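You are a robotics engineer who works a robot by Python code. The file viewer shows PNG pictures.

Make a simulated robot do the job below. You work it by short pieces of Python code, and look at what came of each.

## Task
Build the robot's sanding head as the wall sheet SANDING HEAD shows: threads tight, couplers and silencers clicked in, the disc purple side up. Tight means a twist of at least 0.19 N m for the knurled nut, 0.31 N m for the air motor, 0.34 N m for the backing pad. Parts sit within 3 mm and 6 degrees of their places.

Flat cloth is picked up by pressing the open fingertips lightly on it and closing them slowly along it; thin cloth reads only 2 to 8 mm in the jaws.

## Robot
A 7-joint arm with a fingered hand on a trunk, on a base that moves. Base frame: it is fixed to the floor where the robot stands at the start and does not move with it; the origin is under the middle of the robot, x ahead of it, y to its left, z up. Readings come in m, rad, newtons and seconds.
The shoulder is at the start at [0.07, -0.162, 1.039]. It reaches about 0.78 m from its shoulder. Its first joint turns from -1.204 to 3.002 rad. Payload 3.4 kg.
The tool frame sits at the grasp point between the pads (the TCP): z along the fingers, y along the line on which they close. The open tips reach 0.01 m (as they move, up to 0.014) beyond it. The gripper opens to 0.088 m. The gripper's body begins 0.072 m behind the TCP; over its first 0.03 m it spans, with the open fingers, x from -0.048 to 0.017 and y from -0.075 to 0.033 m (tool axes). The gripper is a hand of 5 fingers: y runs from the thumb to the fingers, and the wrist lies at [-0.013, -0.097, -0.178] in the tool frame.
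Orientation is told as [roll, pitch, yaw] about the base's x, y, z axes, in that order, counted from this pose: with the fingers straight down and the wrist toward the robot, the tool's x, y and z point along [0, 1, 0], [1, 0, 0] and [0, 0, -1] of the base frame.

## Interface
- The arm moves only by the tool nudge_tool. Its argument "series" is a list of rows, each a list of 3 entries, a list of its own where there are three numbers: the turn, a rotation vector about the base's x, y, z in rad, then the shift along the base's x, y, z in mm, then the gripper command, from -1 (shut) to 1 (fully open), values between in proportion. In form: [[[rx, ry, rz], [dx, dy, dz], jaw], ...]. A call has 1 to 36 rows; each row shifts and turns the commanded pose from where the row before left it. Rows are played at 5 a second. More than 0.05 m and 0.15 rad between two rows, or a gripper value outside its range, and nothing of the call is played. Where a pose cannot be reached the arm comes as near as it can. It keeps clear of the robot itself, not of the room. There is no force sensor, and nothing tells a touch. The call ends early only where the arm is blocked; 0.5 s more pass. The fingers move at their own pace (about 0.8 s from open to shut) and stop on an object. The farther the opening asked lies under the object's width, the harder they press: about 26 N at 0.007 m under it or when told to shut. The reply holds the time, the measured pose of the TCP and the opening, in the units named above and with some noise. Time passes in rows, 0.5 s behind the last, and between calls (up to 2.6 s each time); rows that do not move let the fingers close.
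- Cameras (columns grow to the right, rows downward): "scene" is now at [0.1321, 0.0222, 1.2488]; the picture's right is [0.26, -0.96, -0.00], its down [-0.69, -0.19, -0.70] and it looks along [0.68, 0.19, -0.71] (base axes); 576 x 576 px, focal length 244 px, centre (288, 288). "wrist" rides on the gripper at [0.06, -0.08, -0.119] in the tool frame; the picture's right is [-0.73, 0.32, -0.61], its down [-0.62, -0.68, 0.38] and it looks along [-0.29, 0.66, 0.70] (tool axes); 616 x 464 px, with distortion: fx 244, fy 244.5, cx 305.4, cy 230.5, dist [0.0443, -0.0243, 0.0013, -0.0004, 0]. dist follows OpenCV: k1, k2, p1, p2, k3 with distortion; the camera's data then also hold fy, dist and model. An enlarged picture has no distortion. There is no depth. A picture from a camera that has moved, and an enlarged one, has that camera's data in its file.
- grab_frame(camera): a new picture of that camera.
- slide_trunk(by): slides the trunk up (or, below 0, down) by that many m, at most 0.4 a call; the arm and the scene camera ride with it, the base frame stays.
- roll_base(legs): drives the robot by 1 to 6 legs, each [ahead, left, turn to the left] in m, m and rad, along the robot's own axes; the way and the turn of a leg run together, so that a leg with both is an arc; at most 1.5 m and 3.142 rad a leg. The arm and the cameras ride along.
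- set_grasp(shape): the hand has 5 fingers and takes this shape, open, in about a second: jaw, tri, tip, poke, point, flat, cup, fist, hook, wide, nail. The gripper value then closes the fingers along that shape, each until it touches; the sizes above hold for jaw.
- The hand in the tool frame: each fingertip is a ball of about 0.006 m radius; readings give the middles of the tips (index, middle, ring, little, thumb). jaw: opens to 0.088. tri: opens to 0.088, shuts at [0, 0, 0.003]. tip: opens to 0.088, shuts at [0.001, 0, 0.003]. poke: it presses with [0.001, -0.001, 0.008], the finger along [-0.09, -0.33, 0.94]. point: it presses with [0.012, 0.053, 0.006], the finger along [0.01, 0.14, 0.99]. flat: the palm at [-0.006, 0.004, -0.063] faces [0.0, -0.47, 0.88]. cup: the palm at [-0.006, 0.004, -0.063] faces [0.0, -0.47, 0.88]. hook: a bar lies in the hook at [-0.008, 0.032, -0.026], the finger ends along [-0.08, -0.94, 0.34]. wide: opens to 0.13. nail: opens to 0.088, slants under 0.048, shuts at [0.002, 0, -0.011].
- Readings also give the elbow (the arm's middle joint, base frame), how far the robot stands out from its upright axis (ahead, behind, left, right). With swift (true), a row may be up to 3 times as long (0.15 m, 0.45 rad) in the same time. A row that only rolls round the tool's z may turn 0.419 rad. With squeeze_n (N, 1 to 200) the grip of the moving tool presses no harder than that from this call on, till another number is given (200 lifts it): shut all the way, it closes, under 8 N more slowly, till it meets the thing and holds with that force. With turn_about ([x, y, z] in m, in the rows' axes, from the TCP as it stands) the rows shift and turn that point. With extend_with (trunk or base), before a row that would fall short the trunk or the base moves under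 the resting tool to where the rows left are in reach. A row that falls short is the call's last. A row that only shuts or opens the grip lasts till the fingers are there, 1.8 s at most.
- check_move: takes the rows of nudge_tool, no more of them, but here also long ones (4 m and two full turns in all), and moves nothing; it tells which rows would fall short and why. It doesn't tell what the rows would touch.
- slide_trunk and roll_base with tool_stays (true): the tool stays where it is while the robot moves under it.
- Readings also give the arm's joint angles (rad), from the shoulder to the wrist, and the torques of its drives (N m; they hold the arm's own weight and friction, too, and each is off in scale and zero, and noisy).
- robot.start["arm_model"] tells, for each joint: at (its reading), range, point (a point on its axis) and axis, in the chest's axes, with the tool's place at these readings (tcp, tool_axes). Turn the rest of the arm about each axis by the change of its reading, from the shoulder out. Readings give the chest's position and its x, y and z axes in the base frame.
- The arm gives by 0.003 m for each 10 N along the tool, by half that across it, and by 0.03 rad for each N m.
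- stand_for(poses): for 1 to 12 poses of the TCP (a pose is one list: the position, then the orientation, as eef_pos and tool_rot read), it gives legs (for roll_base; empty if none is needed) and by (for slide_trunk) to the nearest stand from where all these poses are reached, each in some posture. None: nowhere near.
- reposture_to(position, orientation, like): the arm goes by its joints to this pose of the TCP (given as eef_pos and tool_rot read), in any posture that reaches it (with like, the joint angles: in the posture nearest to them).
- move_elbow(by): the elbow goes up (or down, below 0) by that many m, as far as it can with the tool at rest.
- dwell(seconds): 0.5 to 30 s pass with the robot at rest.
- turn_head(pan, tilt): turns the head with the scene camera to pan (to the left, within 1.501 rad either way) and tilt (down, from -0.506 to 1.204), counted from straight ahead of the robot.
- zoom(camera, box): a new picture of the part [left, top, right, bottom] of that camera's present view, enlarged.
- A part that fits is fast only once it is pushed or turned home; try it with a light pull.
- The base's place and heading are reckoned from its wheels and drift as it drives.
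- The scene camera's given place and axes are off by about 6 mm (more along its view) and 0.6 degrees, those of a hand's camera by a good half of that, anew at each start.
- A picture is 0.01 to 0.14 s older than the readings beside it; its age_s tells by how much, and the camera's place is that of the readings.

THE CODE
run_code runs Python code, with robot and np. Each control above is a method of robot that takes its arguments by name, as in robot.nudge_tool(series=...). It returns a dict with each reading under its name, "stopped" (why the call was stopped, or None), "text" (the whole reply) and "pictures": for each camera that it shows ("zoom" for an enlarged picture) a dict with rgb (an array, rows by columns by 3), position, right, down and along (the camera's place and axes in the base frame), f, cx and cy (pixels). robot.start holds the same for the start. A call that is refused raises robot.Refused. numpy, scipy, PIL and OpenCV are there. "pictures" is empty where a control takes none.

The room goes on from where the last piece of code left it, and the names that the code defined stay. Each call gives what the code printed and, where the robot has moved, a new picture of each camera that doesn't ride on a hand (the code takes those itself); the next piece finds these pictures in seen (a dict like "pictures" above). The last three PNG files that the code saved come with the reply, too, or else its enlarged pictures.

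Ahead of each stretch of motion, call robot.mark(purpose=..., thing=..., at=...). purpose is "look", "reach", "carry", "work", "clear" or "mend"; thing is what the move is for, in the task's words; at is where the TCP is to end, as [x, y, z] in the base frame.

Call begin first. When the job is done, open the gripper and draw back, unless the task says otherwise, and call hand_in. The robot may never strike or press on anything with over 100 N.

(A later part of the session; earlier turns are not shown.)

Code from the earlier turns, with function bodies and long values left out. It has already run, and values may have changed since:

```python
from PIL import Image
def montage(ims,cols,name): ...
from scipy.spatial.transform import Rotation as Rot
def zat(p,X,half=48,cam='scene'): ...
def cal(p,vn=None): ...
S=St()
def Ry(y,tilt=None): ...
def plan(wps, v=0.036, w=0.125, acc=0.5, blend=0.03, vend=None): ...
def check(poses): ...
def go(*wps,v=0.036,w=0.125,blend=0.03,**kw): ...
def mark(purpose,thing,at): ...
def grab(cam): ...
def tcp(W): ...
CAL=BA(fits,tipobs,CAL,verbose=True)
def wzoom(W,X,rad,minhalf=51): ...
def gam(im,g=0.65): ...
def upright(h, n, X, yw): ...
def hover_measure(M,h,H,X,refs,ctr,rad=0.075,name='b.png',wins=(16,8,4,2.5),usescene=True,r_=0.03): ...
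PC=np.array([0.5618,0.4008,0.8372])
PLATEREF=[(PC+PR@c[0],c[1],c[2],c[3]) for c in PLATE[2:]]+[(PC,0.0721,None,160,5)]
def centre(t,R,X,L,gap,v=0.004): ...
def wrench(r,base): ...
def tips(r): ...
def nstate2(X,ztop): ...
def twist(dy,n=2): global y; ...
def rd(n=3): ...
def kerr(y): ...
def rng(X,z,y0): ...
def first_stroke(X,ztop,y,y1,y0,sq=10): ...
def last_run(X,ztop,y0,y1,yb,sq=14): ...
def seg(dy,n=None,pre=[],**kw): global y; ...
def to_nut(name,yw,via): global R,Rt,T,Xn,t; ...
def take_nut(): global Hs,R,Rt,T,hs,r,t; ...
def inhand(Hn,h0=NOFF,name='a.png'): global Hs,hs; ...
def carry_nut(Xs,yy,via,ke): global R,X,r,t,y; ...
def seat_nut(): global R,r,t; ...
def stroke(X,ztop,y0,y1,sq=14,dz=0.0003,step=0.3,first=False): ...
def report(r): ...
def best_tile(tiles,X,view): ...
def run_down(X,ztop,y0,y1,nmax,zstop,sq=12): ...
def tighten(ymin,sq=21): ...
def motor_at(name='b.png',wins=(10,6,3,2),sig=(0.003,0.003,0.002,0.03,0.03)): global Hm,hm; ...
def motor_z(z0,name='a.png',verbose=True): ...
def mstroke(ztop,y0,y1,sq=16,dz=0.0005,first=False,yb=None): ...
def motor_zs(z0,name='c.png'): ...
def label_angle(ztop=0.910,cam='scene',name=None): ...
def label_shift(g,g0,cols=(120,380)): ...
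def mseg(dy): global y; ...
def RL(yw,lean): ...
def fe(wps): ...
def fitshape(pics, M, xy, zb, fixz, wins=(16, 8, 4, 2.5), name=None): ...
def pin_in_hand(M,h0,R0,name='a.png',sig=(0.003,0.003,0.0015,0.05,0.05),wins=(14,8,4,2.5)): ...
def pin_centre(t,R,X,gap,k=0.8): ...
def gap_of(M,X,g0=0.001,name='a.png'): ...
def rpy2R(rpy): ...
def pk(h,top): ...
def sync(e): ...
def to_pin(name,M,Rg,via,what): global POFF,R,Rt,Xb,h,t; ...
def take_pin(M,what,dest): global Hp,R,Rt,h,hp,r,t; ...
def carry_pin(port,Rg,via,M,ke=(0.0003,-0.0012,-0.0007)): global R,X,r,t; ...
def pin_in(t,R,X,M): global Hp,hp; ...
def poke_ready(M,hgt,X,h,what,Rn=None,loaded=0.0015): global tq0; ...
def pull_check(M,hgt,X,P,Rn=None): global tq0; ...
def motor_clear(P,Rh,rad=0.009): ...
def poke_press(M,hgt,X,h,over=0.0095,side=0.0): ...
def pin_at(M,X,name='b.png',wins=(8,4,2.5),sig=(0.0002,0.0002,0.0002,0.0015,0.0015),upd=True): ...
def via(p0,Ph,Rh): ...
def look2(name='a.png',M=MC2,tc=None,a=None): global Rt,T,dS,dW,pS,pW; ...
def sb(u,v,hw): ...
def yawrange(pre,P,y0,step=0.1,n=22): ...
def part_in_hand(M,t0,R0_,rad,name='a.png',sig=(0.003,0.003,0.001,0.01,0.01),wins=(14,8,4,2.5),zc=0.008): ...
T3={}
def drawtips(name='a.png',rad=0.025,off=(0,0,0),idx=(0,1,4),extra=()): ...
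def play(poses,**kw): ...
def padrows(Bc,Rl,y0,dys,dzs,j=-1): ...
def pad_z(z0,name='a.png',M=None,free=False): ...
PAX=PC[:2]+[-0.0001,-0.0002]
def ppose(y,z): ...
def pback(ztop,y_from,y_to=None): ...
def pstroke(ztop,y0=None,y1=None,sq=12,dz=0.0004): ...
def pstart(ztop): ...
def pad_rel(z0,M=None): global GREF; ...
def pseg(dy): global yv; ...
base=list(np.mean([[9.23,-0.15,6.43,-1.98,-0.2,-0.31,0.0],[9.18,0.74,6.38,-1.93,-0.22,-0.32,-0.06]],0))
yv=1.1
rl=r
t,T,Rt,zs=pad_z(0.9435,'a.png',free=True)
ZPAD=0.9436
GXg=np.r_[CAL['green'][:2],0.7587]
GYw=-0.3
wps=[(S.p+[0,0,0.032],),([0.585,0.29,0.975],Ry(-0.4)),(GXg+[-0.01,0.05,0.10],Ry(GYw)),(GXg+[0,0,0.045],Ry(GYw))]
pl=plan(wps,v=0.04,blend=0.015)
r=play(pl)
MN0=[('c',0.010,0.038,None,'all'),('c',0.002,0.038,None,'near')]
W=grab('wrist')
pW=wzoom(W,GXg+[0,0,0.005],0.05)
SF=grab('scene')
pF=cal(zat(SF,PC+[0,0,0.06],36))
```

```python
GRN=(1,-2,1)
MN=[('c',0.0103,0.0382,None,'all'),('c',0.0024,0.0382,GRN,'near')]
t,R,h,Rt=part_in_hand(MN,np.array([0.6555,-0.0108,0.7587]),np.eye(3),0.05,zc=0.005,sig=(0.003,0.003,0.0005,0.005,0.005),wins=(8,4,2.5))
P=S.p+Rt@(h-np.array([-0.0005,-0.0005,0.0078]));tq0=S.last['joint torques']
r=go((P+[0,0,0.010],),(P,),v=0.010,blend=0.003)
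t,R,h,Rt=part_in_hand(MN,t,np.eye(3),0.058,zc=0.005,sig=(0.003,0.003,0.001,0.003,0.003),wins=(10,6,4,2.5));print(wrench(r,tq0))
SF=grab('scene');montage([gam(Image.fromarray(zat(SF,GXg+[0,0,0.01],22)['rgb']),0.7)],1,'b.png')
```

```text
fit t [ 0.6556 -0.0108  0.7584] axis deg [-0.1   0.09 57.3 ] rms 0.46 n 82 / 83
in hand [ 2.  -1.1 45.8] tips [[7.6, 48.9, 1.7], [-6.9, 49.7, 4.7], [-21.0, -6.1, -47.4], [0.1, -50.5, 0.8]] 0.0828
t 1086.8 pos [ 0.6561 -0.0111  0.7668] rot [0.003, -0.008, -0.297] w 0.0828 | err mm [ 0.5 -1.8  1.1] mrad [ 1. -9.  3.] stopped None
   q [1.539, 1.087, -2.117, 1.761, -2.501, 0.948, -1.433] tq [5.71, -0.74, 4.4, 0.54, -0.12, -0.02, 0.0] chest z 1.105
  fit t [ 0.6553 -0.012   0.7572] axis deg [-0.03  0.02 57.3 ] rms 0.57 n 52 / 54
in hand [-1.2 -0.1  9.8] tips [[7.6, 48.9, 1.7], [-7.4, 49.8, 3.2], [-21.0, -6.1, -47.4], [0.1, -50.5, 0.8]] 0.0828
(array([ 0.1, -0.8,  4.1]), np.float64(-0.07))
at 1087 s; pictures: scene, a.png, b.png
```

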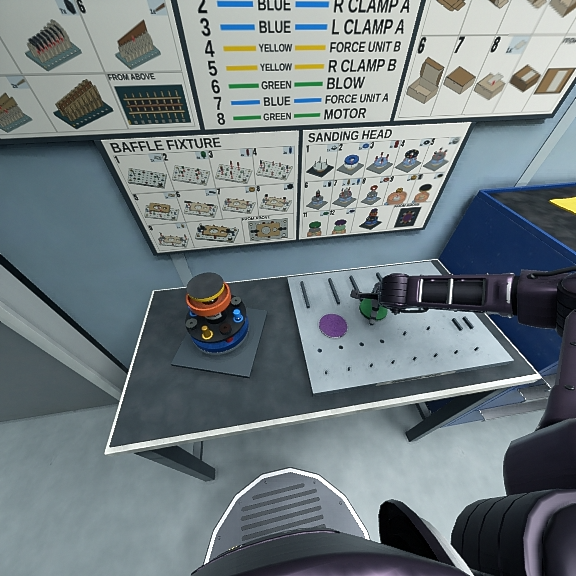

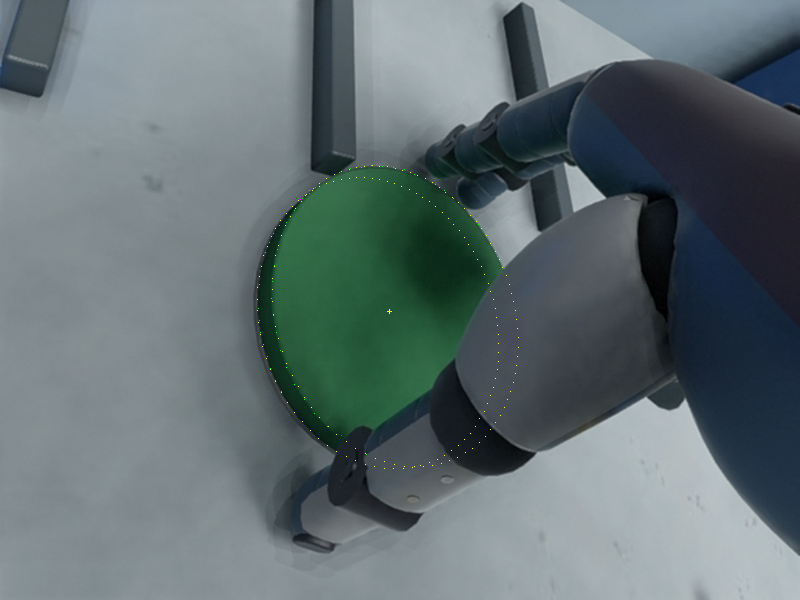

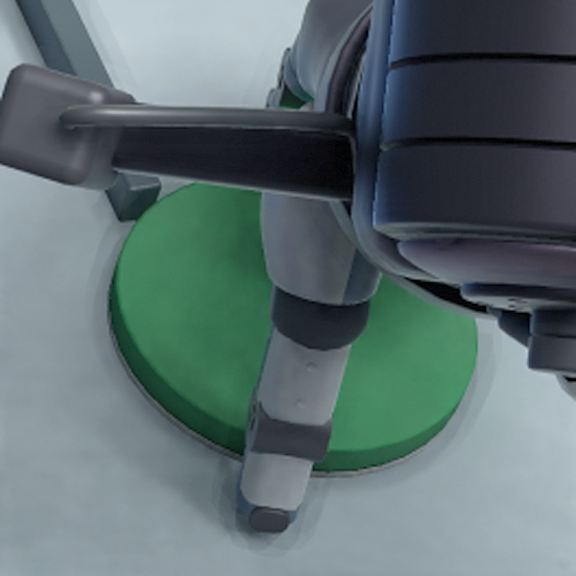

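```python
r=play([(S.p,S.R,-1)]*3,squeeze_n=4)
MN=[('c',0.0103,0.0381,None,'all'),('c',0.0024,0.0381,GRN,'near')]
t,R,h,Rt=part_in_hand(MN,t,np.eye(3),0.058,zc=0.005,sig=(0.003,0.003,0.002,0.05,0.05),wins=(10,6,4,2.5));print(wrench(r,tq0))
```

```text
t 1088.1 pos [ 0.6566 -0.011   0.7667] rot [0.003, -0.008, -0.297] w 0.0702 | err mm [ 1.  -1.7  1. ] mrad [ 1. -9.  3.] stopped None
   q [1.539, 1.087, -2.117, 1.761, -2.501, 0.948, -1.433] tq [5.85, 0.39, 3.89, 0.86, -0.05, 0.05, -0.06] chest z 1.1049
  fit t [ 0.6576 -0.012   0.7565] axis deg [-4.36  2.22 57.09] rms 0.55 n 36 / 39
in hand [-0.8  1.6 10.5] tips [[7.7, 43.0, 2.9], [-7.8, 43.9, 2.9], [-21.1, -6.2, -47.7], [-0.3, -40.2, 2.4]] 0.0702
(array([-1. , -2.1,  3. ]), np.float64(-0.11))
at 1088 s; pictures: scene, a.png
```

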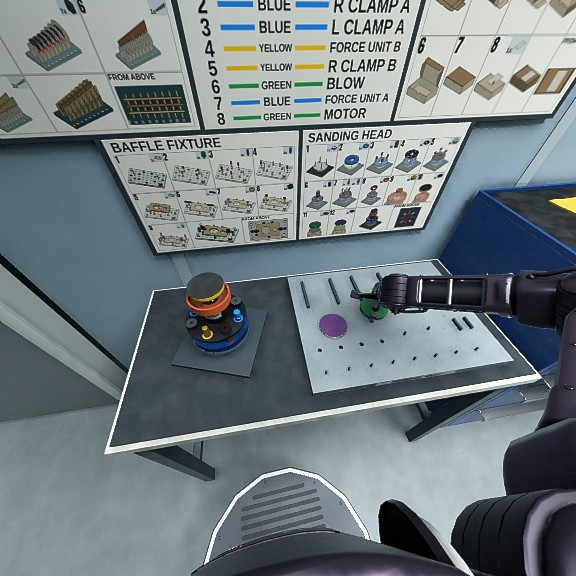

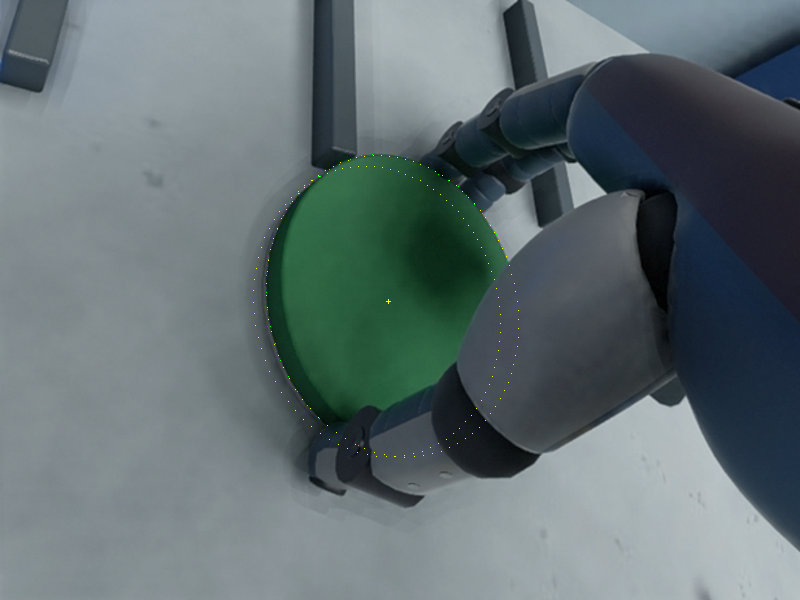

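```python
MN=[('c',0.0103,0.0381,GRN,'far'),('c',0.0103,0.0379,(0,-1,0),'near'),('c',0.0024,0.0381,GRN,'near')]
t,R,h,Rt=part_in_hand(MN,np.array([0.6585,-0.0125,0.758]),np.eye(3),0.058,zc=0.005,sig=(0.003,0.003,0.002,0.02,0.02),wins=(8,6,4,2.5),name='a.png')
mark('carry','green interface pad',np.r_[PAX,0.953])
r=go((S.p+[0,0,0.022],),v=0.006)
T,Rt=tcp(grab('wrist'))
t,R,h,Rt=part_in_hand(MN,T+Rt@(h-[0,0.0015,0]),R,0.058,zc=0.005,sig=(0.003,0.003,0.002,0.1,0.1),wins=(10,6,4,2.5),name='b.png');hp,Hp=h,Rt.T@R
```

```text
fit t [ 0.6595 -0.014   0.7556] axis deg [-2.07 -0.23 57.26] rms 0.61 n 69 / 71
in hand [-2.2  4.1 11.4] tips [[7.7, 43.0, 2.9], [-7.8, 43.9, 2.9], [-21.1, -6.2, -47.7], [-0.3, -40.2, 2.4]] 0.0702
t 1090.1 pos [ 0.6567 -0.0114  0.7874] rot [0.002, -0.001, -0.296] w 0.0707 | err mm [ 1.1 -2.1 -0.3] mrad [ 2. -2.  4.] stopped None
   q [1.588, 1.112, -2.105, 1.796, -2.449, 0.983, -1.489] tq [7.5, -0.95, 5.72, 0.37, -0.45, 0.03, -0.07] chest z 1.1064
  fit t [ 0.6589 -0.0137  0.7736] axis deg [-2.15 -0.65 57.25] rms 0.65 n 73 / 74
in hand [-2.3  4.  12.1] tips [[8.7, 42.8, 2.8], [-8.3, 43.2, 3.6], [-20.5, -4.5, -52.7], [0.4, -39.6, 3.3]] 0.0707
at 1090 s; pictures: scene, a.png, b.png
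```

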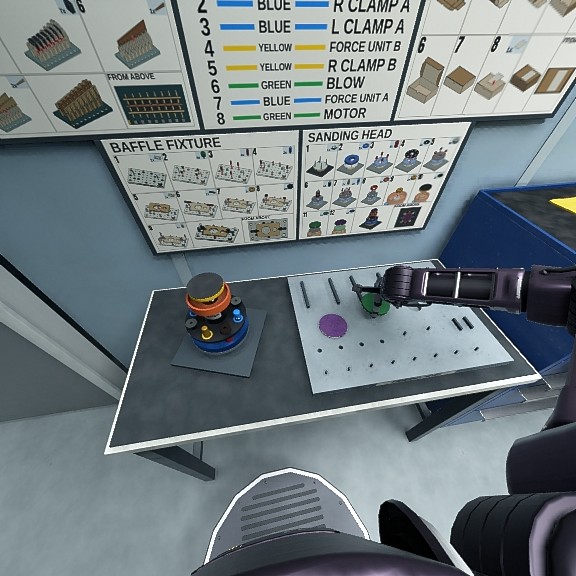

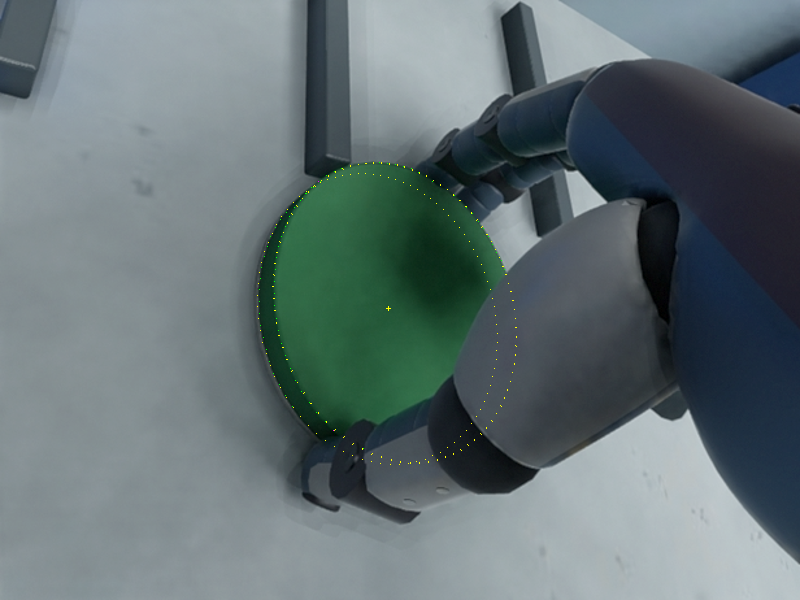

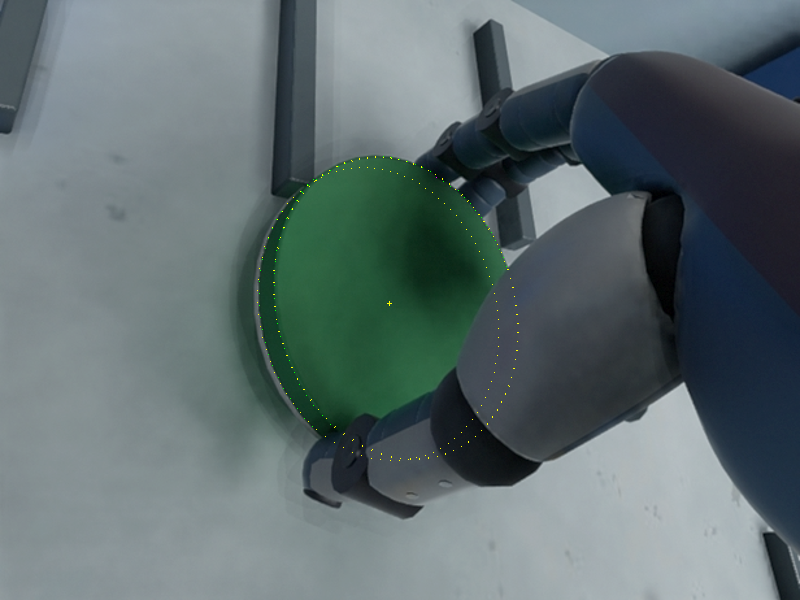

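```python
MN0=[('c',0.0103,0.0381,None,'far'),('c',0.0098,0.0379,(0,-1,0),'near'),('c',0.0024,0.0381,(1,0,1),'near')]
xy,MN=fitshape([pW],MN0,[0.6555,-0.0108],0.7587,[0,1,2],wins=(5,4,2.5),name='a.png')
t,R,h,Rt=part_in_hand(MN,T+Rt@np.array([-0.001,0.0023,0.0098]),np.eye(3),0.058,zc=0.005,sig=(0.003,0.003,0.002,0.1,0.1),wins=(6,4,2.5),name='b.png');hp,Hp=h,Rt.T@R
r=go((S.p+[-0.004,0.02,0.018],),([0.625,0.14,0.835],Ry(0.05)),v=0.026,blend=0.015)
T,Rt=tcp(grab('wrist'))
t,R,h,Rt=part_in_hand(MN,T+Rt@hp,Rt@Hp,0.058,zc=0.005,sig=(0.003,0.003,0.002,0.1,0.1),wins=(8,6,4,2.5),name='c.png')
```

```text
rms 0.47 [array([ 0.6555, -0.0108])]
[['c', 0.0103, 0.03813, None, 'far'], ['c', 0.0098, 0.03813, (0, -1, 0), 'near'], ['c', 0.0024, 0.03822, (1, 0, 1), 'near']]
  fit t [ 0.6577 -0.013   0.7754] axis deg [-0.93 -1.4  57.27] rms 0.45 n 73 / 73
in hand [-1.9  2.7 10.3] tips [[8.7, 42.8, 2.8], [-8.3, 43.2, 3.6], [-20.5, -4.5, -52.7], [0.4, -39.6, 3.3]] 0.0707
t 1092.3 pos [0.6261 0.1398 0.8337] rot [-0.001, -0.004, 0.052] w 0.0707 | err mm [ 1.1 -0.2 -1.3] mrad [-1. -4.  2.] stopped None
   q [1.696, 0.892, -2.047, 2.007, -2.37, 1.11, -1.55] tq [8.4, -0.41, 6.33, 0.77, -0.5, 0.1, 0.06] chest z 1.0973
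  fit t [0.6276 0.1371 0.8238] axis deg [-0.68 -1.81 57.26] rms 0.51 n 73 / 75
in hand [-1.8  2.8 10.3] tips [[8.7, 42.8, 2.8], [-8.3, 43.2, 3.6], [-20.5, -4.5, -52.7], [0.4, -39.6, 3.3]] 0.0707
at 1092 s; pictures: scene, a.png, b.png, c.png
```

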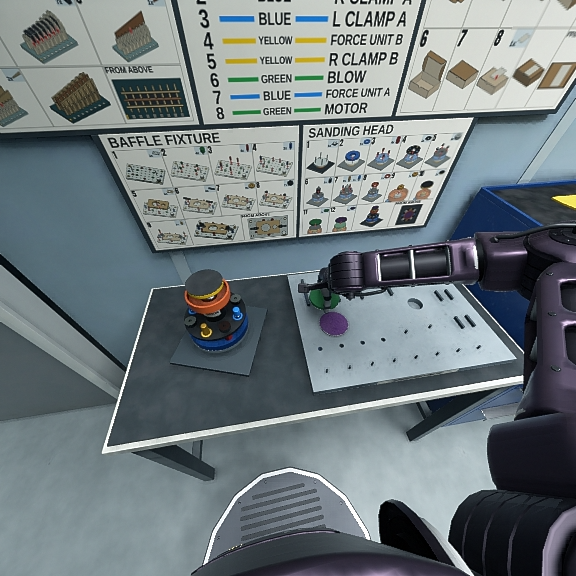

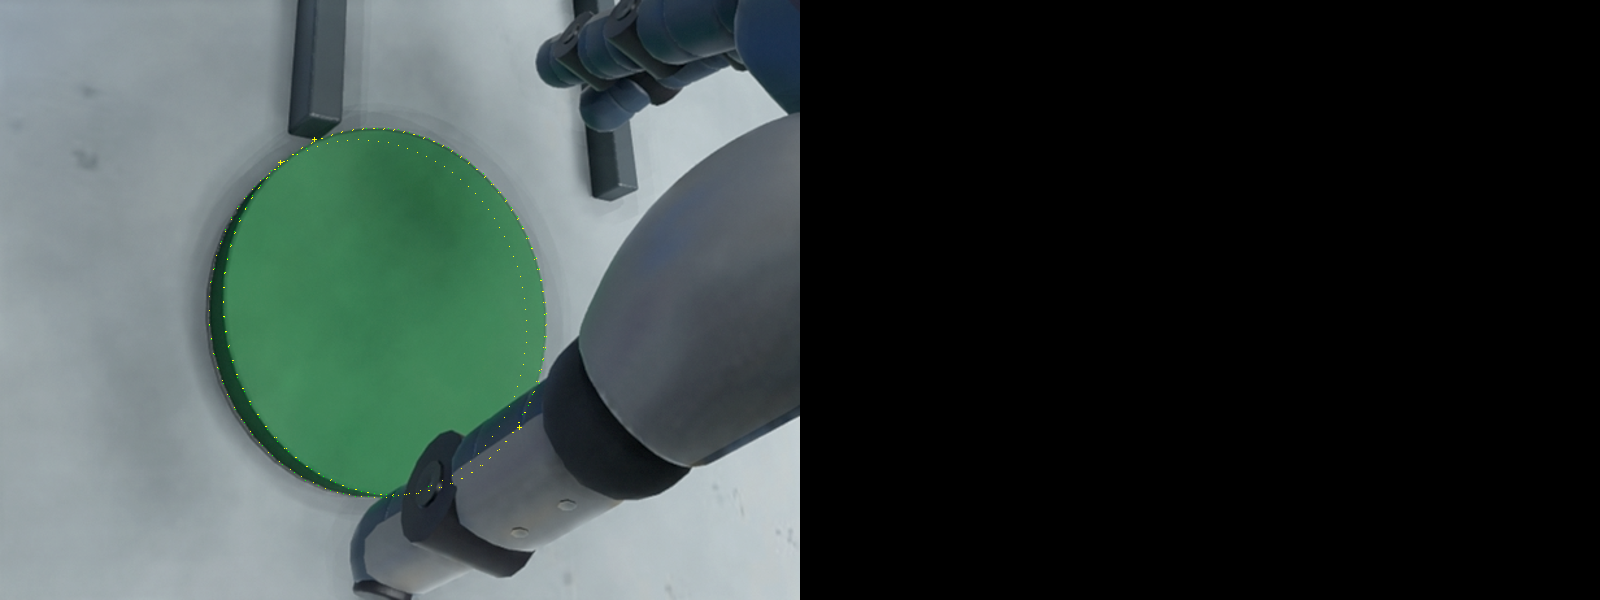

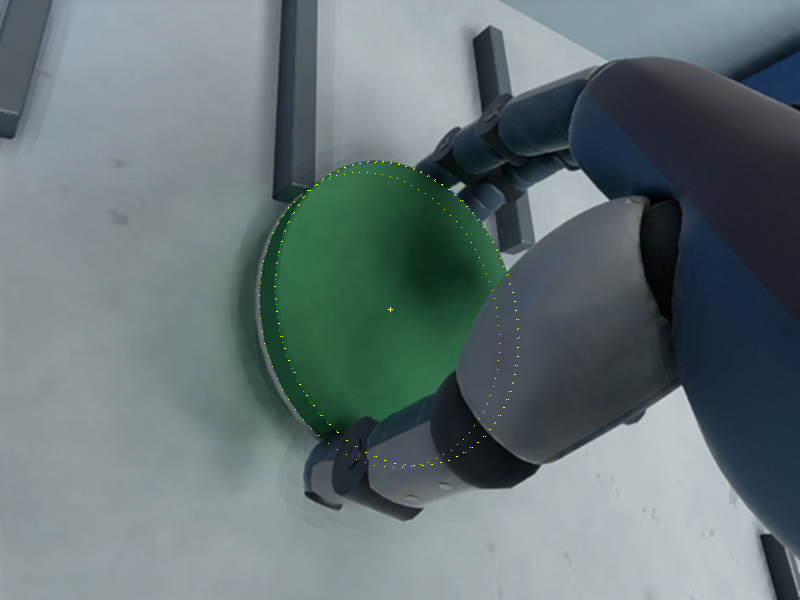

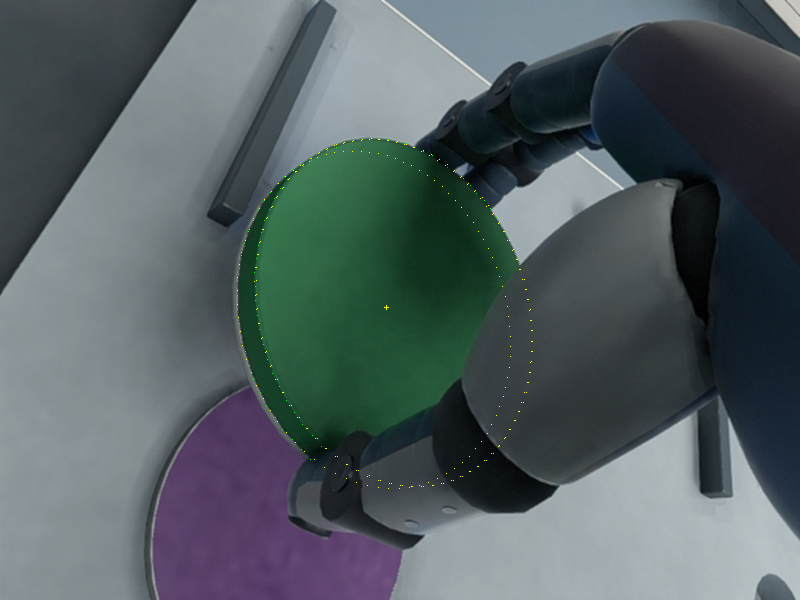

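```python
hp,Hp=h,Rt.T@R
XP=np.r_[PAX,ZPAD]
n_=Hp[:,2]*0.6+np.array([0,0,-0.4]);n_/=np.linalg.norm(n_)
Ph,Rh=upright(hp,n_,XP+[0,0,0.007],0.25);Ph=Ph-np.array([0.001,-0.001,-0.0007])
wps=[([0.595,0.265,0.965],Ry(0.2)),(Ph+[0.005,-0.025,0.010],Rh),(Ph+[0,0,0.004],),(Ph,)]
pl=plan(wps,v=0.026,blend=0.02);print(len(pl),check(pl));print([(round(float(np.linalg.norm((p_+R_@hp)[:2]-PC[:2])),3),round(float((p_+R_@hp)[2]),3)) for p_,R_,_ in pl[-12:]])
r=play(pl)
t,R,h,H=hover_measure(MN,hp,Hp,XP,PLATEREF,PC,r_=0.06,wins=(8,6,4,2.5))
print((t-XP)*1000,h*1000,tips(r))
```

```text
16 None
[(0.201, 0.895), (0.183, 0.913), (0.166, 0.931), (0.148, 0.948), (0.126, 0.956), (0.101, 0.957), (0.076, 0.958), (0.051, 0.96), (0.027, 0.961), (0.009, 0.958), (0.001, 0.954), (0.001, 0.951)]
t 1095.9 pos [0.5578 0.4025 0.9602] rot [-0.016, 0.009, 0.255] w 0.0707 | err mm [ 0.2 -0.3 -1.4] mrad [1. 4. 5.] stopped None
   q [2.005, 0.119, -1.944, 1.712, -1.845, 1.216, -1.485] tq [9.35, 2.27, 5.22, -2.08, -0.59, 0.02, 0.07] chest z 1.0969
  cam shifts mm: wrist [-0.7  1.   0.6] scene [-0.8  0.2 -0. ]  true-cmd [ 0.1 -0.4 -0.6]
  fit t [0.5605 0.4013 0.9512] axis deg [ 0.46 -0.68 57.29] rms 0.54 n 72 / 73
  fit t [0.559  0.4016 0.9531] axis deg [ 1.58 -0.47 57.27] rms 0.68 n 152 / 158
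[-2.7177  0.9523  9.5107] [-1.0646  1.1304  7.9162] [[8.7, 42.8, 2.8], [-8.3, 43.2, 3.6], [0.4, -39.6, 3.3]]
at 1096 s; pictures: scene, b.png
```

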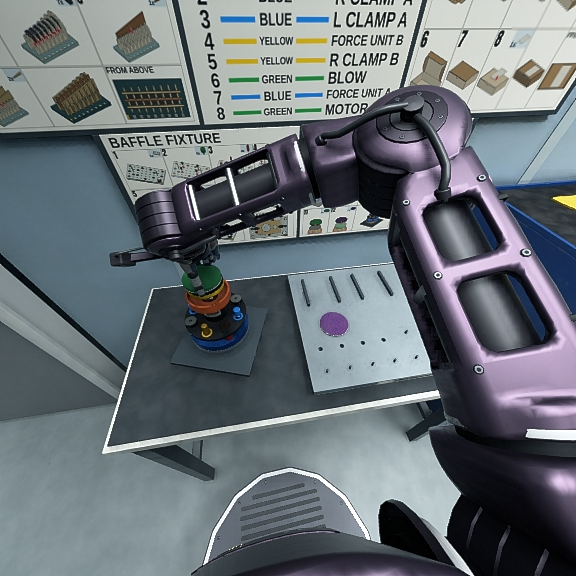

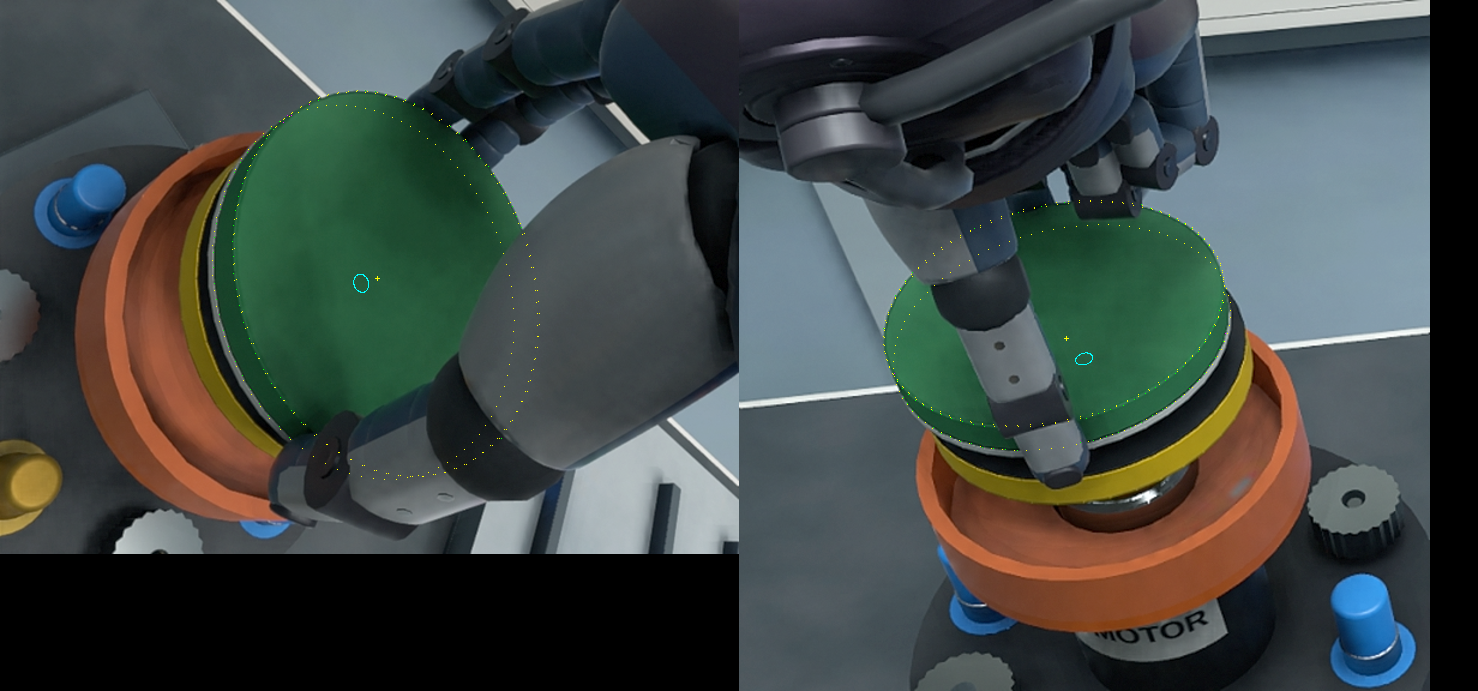

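```python
R_=Rot.from_rotvec(0.3*np.cross(R[:,2],[0,0,1])).as_matrix()@R
r=centre(t+[0.0002,0,-0.0003],R_,XP,0.0,0.002,v=0.004)
t,R,h,H=hover_measure(MN,h,H,XP,PLATEREF,PC,r_=0.06,wins=(8,6,4,2.5))
print((t-XP)*1000,h*1000,tips(r))
```

```text
t 1097.0 pos [0.5607 0.4008 0.9538] rot [-0.026, -0.012, 0.255] w 0.0707 | err mm [ 0.8 -1.1 -0.6] mrad [3. 0. 5.] stopped None
   q [1.997, 0.112, -1.962, 1.719, -1.881, 1.216, -1.463] tq [9.12, 1.12, 5.32, -2.29, -0.48, 0.07, 0.02] chest z 1.0969
  cam shifts mm: wrist [0.9 0.5 1.3] scene [-0.8  0.1 -0. ]  true-cmd [ 0.5 -0.7 -0.3]
  fit t [0.564  0.3999 0.9436] axis deg [-1.28 -0.31 57.28] rms 0.6 n 73 / 75
  fit t [0.5622 0.4003 0.9458] axis deg [ 0.12 -0.28 57.29] rms 0.69 n 159 / 162
[ 0.4789 -0.2778  2.1853] [-1.0774  1.4079  8.3247] [[8.7, 42.8, 2.8], [-8.3, 43.2, 3.6], [0.4, -39.6, 3.3]]
at 1097 s; pictures: scene, b.png
```

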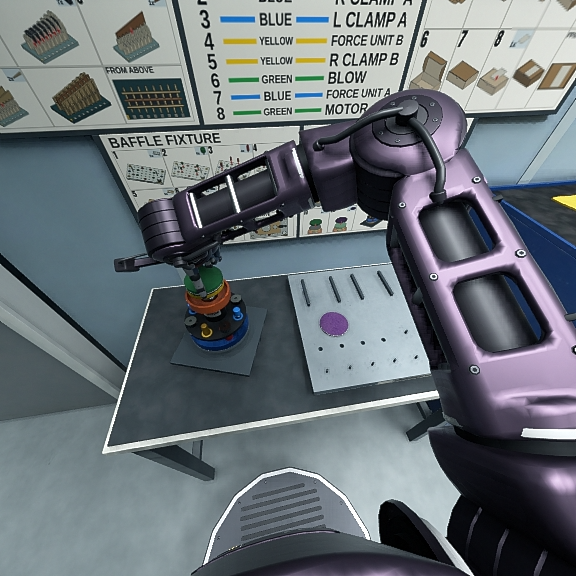

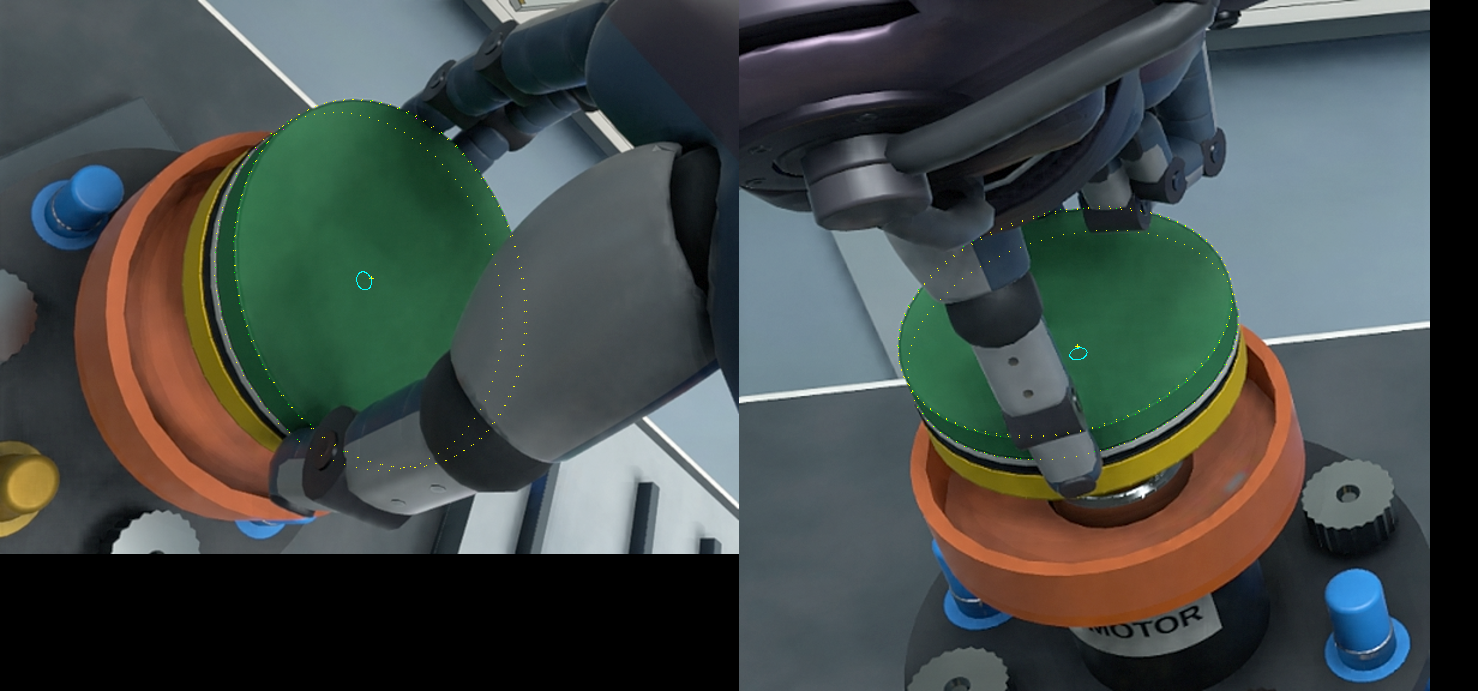

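```python
tq0=r['joint torques']
r=go((S.p+[-0.0004,0.0002,-0.0042],),v=0.002)
t,R,h,H=hover_measure(MN,h,H,XP,PLATEREF,PC,r_=0.06,wins=(8,6,4,2.5))
print((t-XP)*1000,h*1000,tips(r),wrench(r,tq0))
```

```text
t 1098.1 pos [0.5609 0.4006 0.9515] rot [-0.026, -0.012, 0.255] w 0.0706 | err mm [ 1.4 -1.5  1.3] mrad [3. 0. 5.] stopped None
   q [1.991, 0.112, -1.965, 1.721, -1.888, 1.213, -1.457] tq [8.25, 1.79, 4.3, -1.22, -0.34, 0.02, 0.04] chest z 1.0969
  cam shifts mm: wrist [ 0.6 -0.1  0.3] scene [-0.8  0.2 -0. ]  true-cmd [ 0.7 -0.8  1.2]
  fit t [0.5635 0.3999 0.9418] axis deg [-0.95 -0.09 57.29] rms 0.52 n 73 / 73
  fit t [0.5617 0.4002 0.944 ] axis deg [ 0.3   0.19 57.29] rms 0.74 n 152 / 158
[-0.0189 -0.3621  0.3731] [-1.2029  1.0055  7.4716] [[8.7, 42.8, 2.8], [-8.3, 43.2, 3.6], [0.4, -39.6, 3.3]] (array([0.1, 0.6, 2.7]), np.float64(0.02))
at 1098 s; pictures: scene, b.png
```

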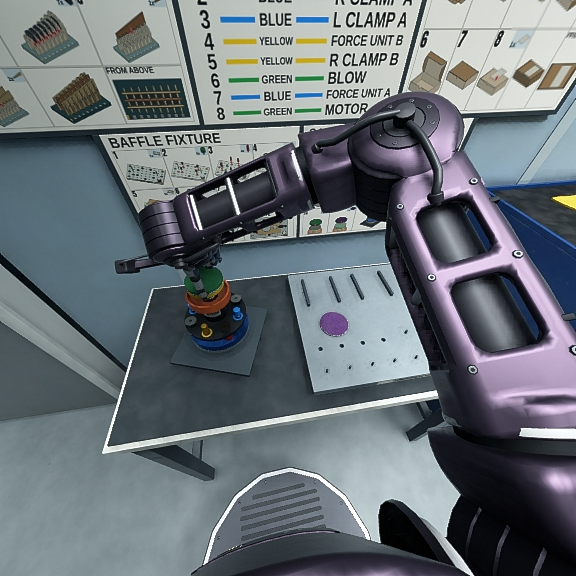

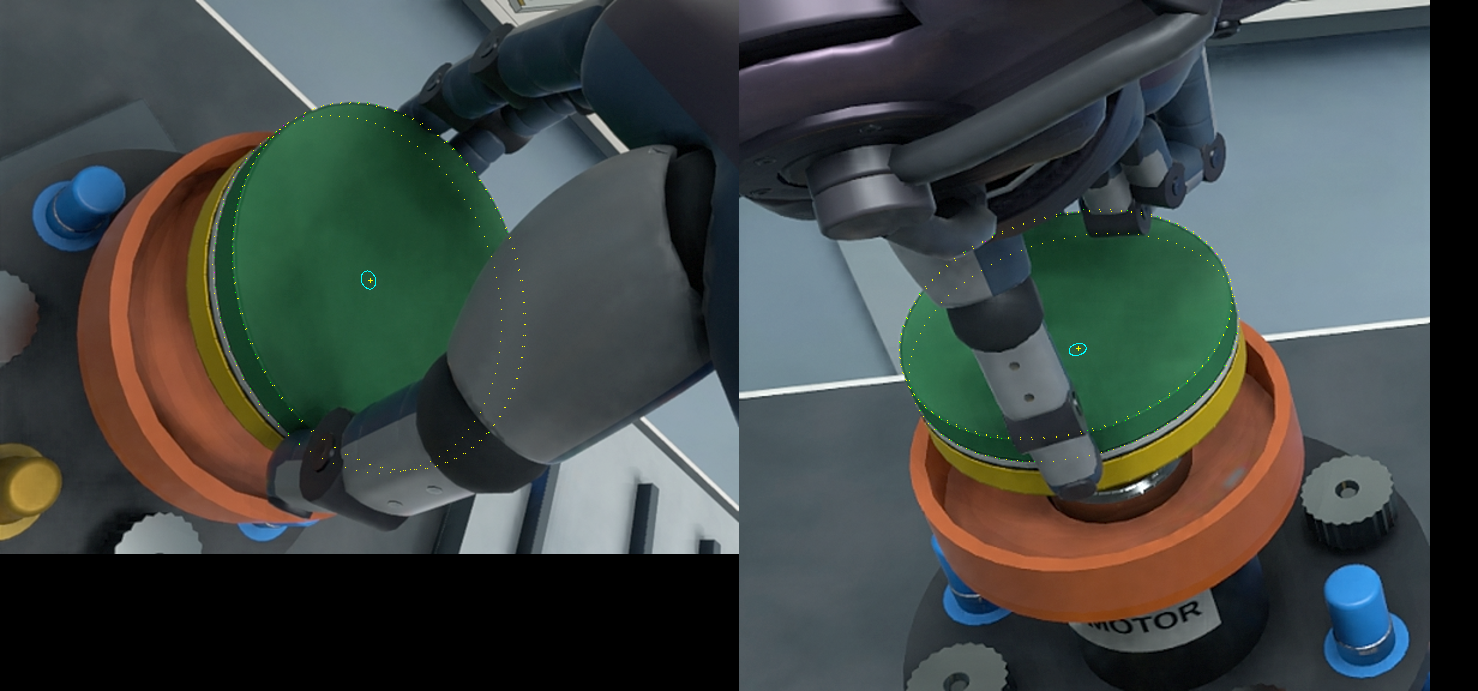

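```python
mark('clear','green interface pad',S.p+[0,0,0.03])
r=play([(S.p+[0,0,0.001],S.R,1)],nocheck=True,quiet=True) if False else play([(S.p,S.R,1)],nocheck=True,quiet=True)
t,R,h,H=hover_measure(MN,h,H,XP,PLATEREF,PC,r_=0.06,wins=(8,6,4,2.5),name='a.png');print((t-XP)*1000)
DX=np.r_[CAL['purple'][:2],0.7587];DY=0.2
mark('reach','purple disc',DX+[0,0,0.008])
wps=[(S.p+[0,0,0.03],),([0.578,0.29,0.975],Ry(0.22)),(DX+[-0.003,0.03,0.10],Ry(DY)),(DX+[0,0,0.04],Ry(DY))]
pl=plan(wps,v=0.038,blend=0.015);print(len(pl),check(pl));print(np.round([p_ for p_,_,_ in pl[:6]],3))
r=play(pl)
MD0=[('c',0.005,0.038,None,'far'),('c',0.005,0.0376,(0,1,0),'near'),('c',0.0,0.038,(1,1,1),'near')]
W=grab('wrist');pWd=wzoom(W,DX+[0,0,0.003],0.048)
xy,MDc=fitshape([pWd,T3['purple']],MD0,DX[:2]+[0.001,0],0.7587,[0,1],wins=(12,8,4,2.5),name='b.png')
SF=grab('scene');pF=cal(zat(SF,PC+[0,0,0.075],36));Image.fromarray(pF['rgb']).save('c.png')
```

```text
cam shifts mm: wrist [ 0.4 -0.2 -0.2] scene [-0.8  0.1 -0. ]  true-cmd [ 1.1 -1.2 -0.3]
  fit t [0.5637 0.4001 0.9418] axis deg [-0.84 -0.17 57.29] rms 0.54 n 79 / 79
  fit t [0.562  0.4004 0.9438] axis deg [ 0.39  0.03 57.29] rms 0.77 n 149 / 162
[ 0.2928 -0.1695  0.2268]
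14 None
[[0.56  0.402 0.959]
 [0.561 0.396 0.978]
 [0.566 0.362 0.978]
 [0.572 0.327 0.977]
 [0.578 0.292 0.973]
 [0.581 0.262 0.954]]
t 1108.2 pos [0.5968 0.1045 0.7988] rot [0.0, -0.003, 0.205] w 0.08 | err mm [ 0.6 -2.2  0.1] mrad [ 1. -3.  5.] stopped None
   q [1.649, 1.044, -2.131, 2.089, -2.522, 0.949, -1.642] tq [7.24, -0.19, 5.55, 0.64, -0.41, -0.1, -0.08] chest z 1.0958
rms 0.26 [array([0.5962, 0.1064]), array([0.5957, 0.1068])]
[['c', 0.005, 0.03812, None, 'far'], ['c', 0.005, 0.03797, (0, 1, 0), 'near'], ['c', 0.005, 0.03797, (1, 1, 1), 'near']]
at 1111 s; pictures: scene, a.png, b.png, c.png
```

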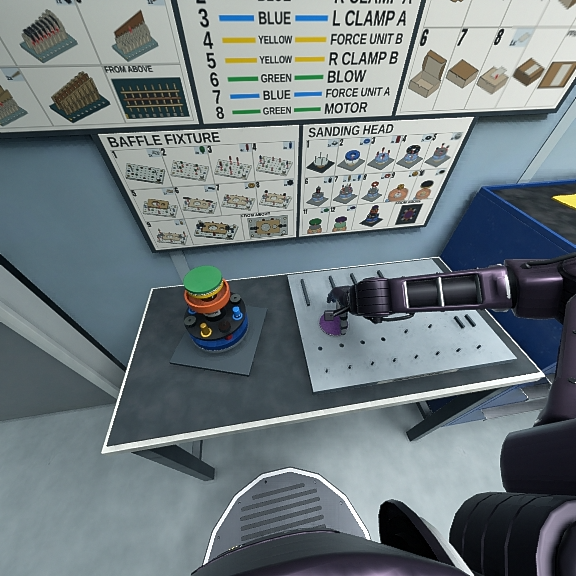

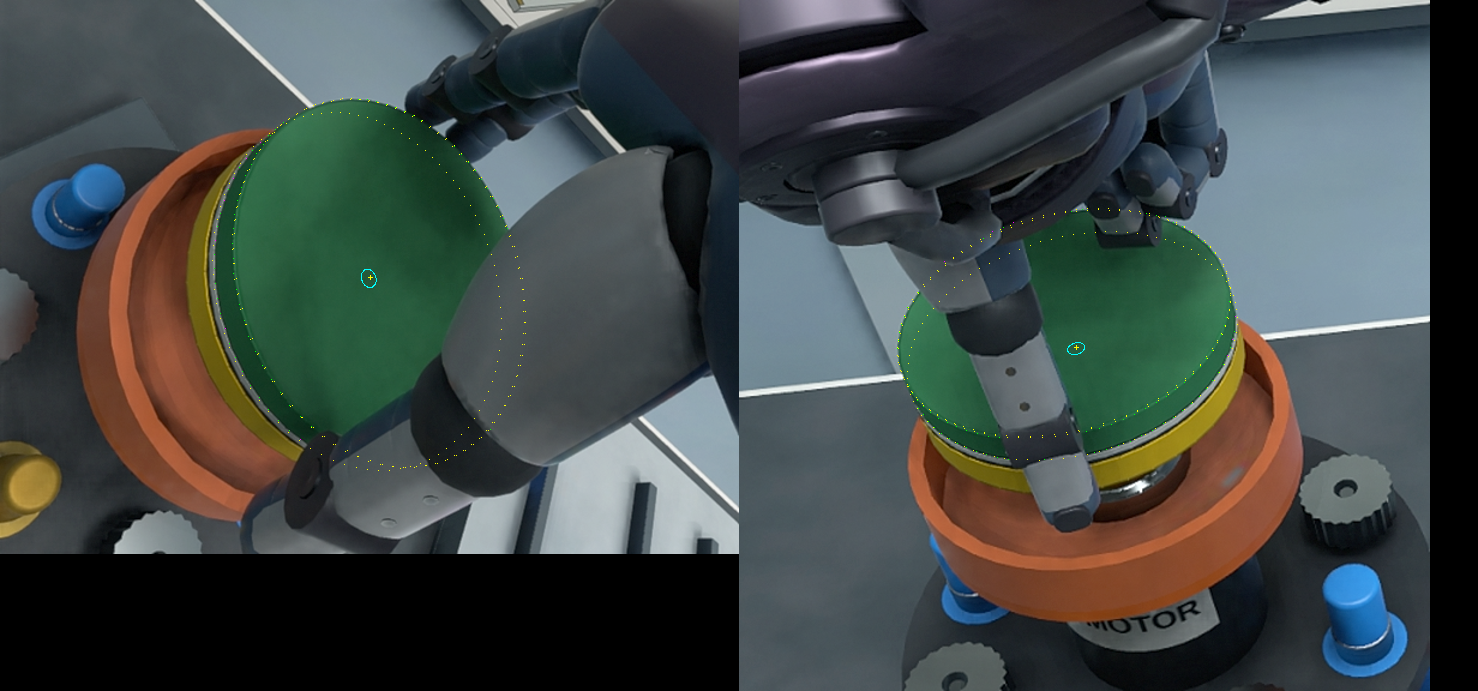

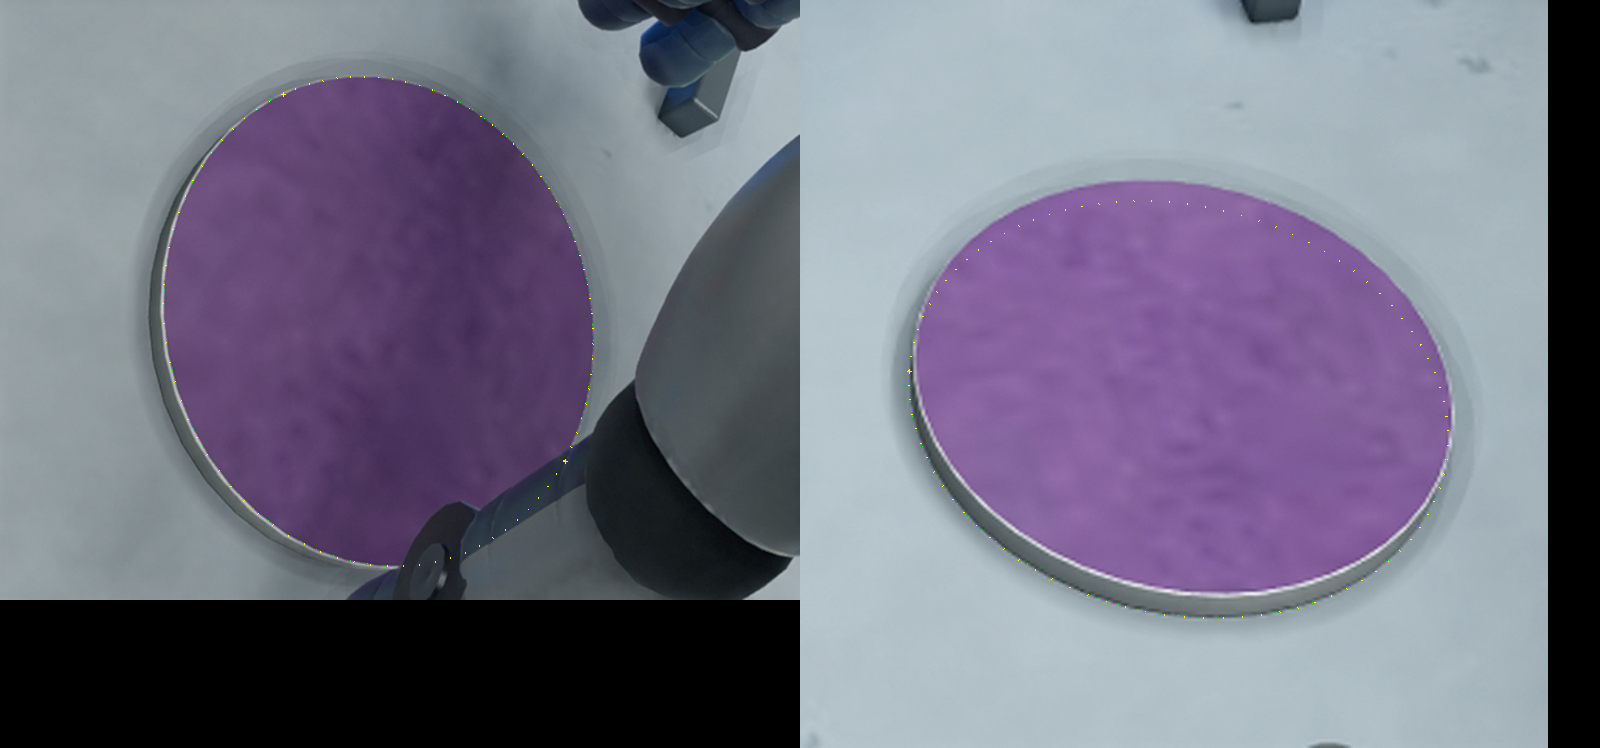

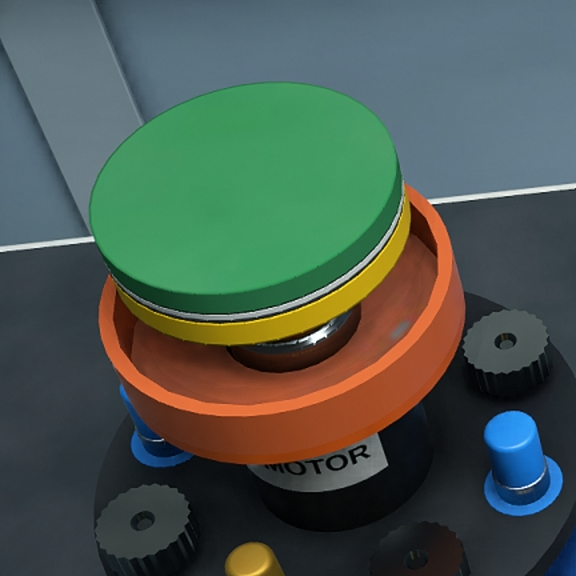

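```python
MDm=[('c',0.005,0.0381,None,'far'),('c',0.005,0.03797,(0,1,0),'near')]
t,R,h,Rt=part_in_hand(MDm,np.array([0.5962,0.1064,0.7587]),np.eye(3),0.048,zc=0.003,sig=(0.003,0.003,0.0005,0.005,0.005),wins=(8,4,2.5))
P=S.p+Rt@(h-np.array([-0.0005,0.0003,0.0078]));tq0=S.last['joint torques']
r=go((P+[0,0,0.010],),(P,),v=0.010,blend=0.003)
t,R,h,Rt=part_in_hand(MDm,t,np.eye(3),0.058,zc=0.003,sig=(0.003,0.003,0.001,0.003,0.003),wins=(10,6,4,2.5));print(wrench(r,tq0))
```

```text
fit t [0.5961 0.1065 0.7586] axis deg [ 0.   0.  57.3] rms 0.2 n 70 / 70
in hand [ 1.6  1.1 41. ] tips [[8.3, 48.9, 2.3], [-7.7, 50.3, 3.0], [-20.5, -5.8, -46.3], [-0.1, -49.6, 0.7]] 0.08
t 1115.3 pos [0.5966 0.1064 0.7675] rot [0.0, -0.003, 0.205] w 0.0799 | err mm [-0.1 -2.6  2. ] mrad [ 1. -3.  5.] stopped None
   q [1.552, 1.007, -2.126, 2.033, -2.621, 0.922, -1.578] tq [6.22, -0.9, 5.0, 0.81, -0.24, 0.02, 0.03] chest z 1.0959
  fit t [0.5964 0.1045 0.7583] axis deg [ 0.03 -0.05 57.3 ] rms 0.15 n 51 / 52
in hand [-1.   0.7  9. ] tips [[8.3, 48.9, 2.3], [-7.7, 50.3, 3.0], [-20.5, -5.8, -46.3], [-0.1, -49.6, 0.7]] 0.0799
(array([0.4, 0.5, 2.5]), np.float64(0.15))
at 1116 s; pictures: scene, a.png
```

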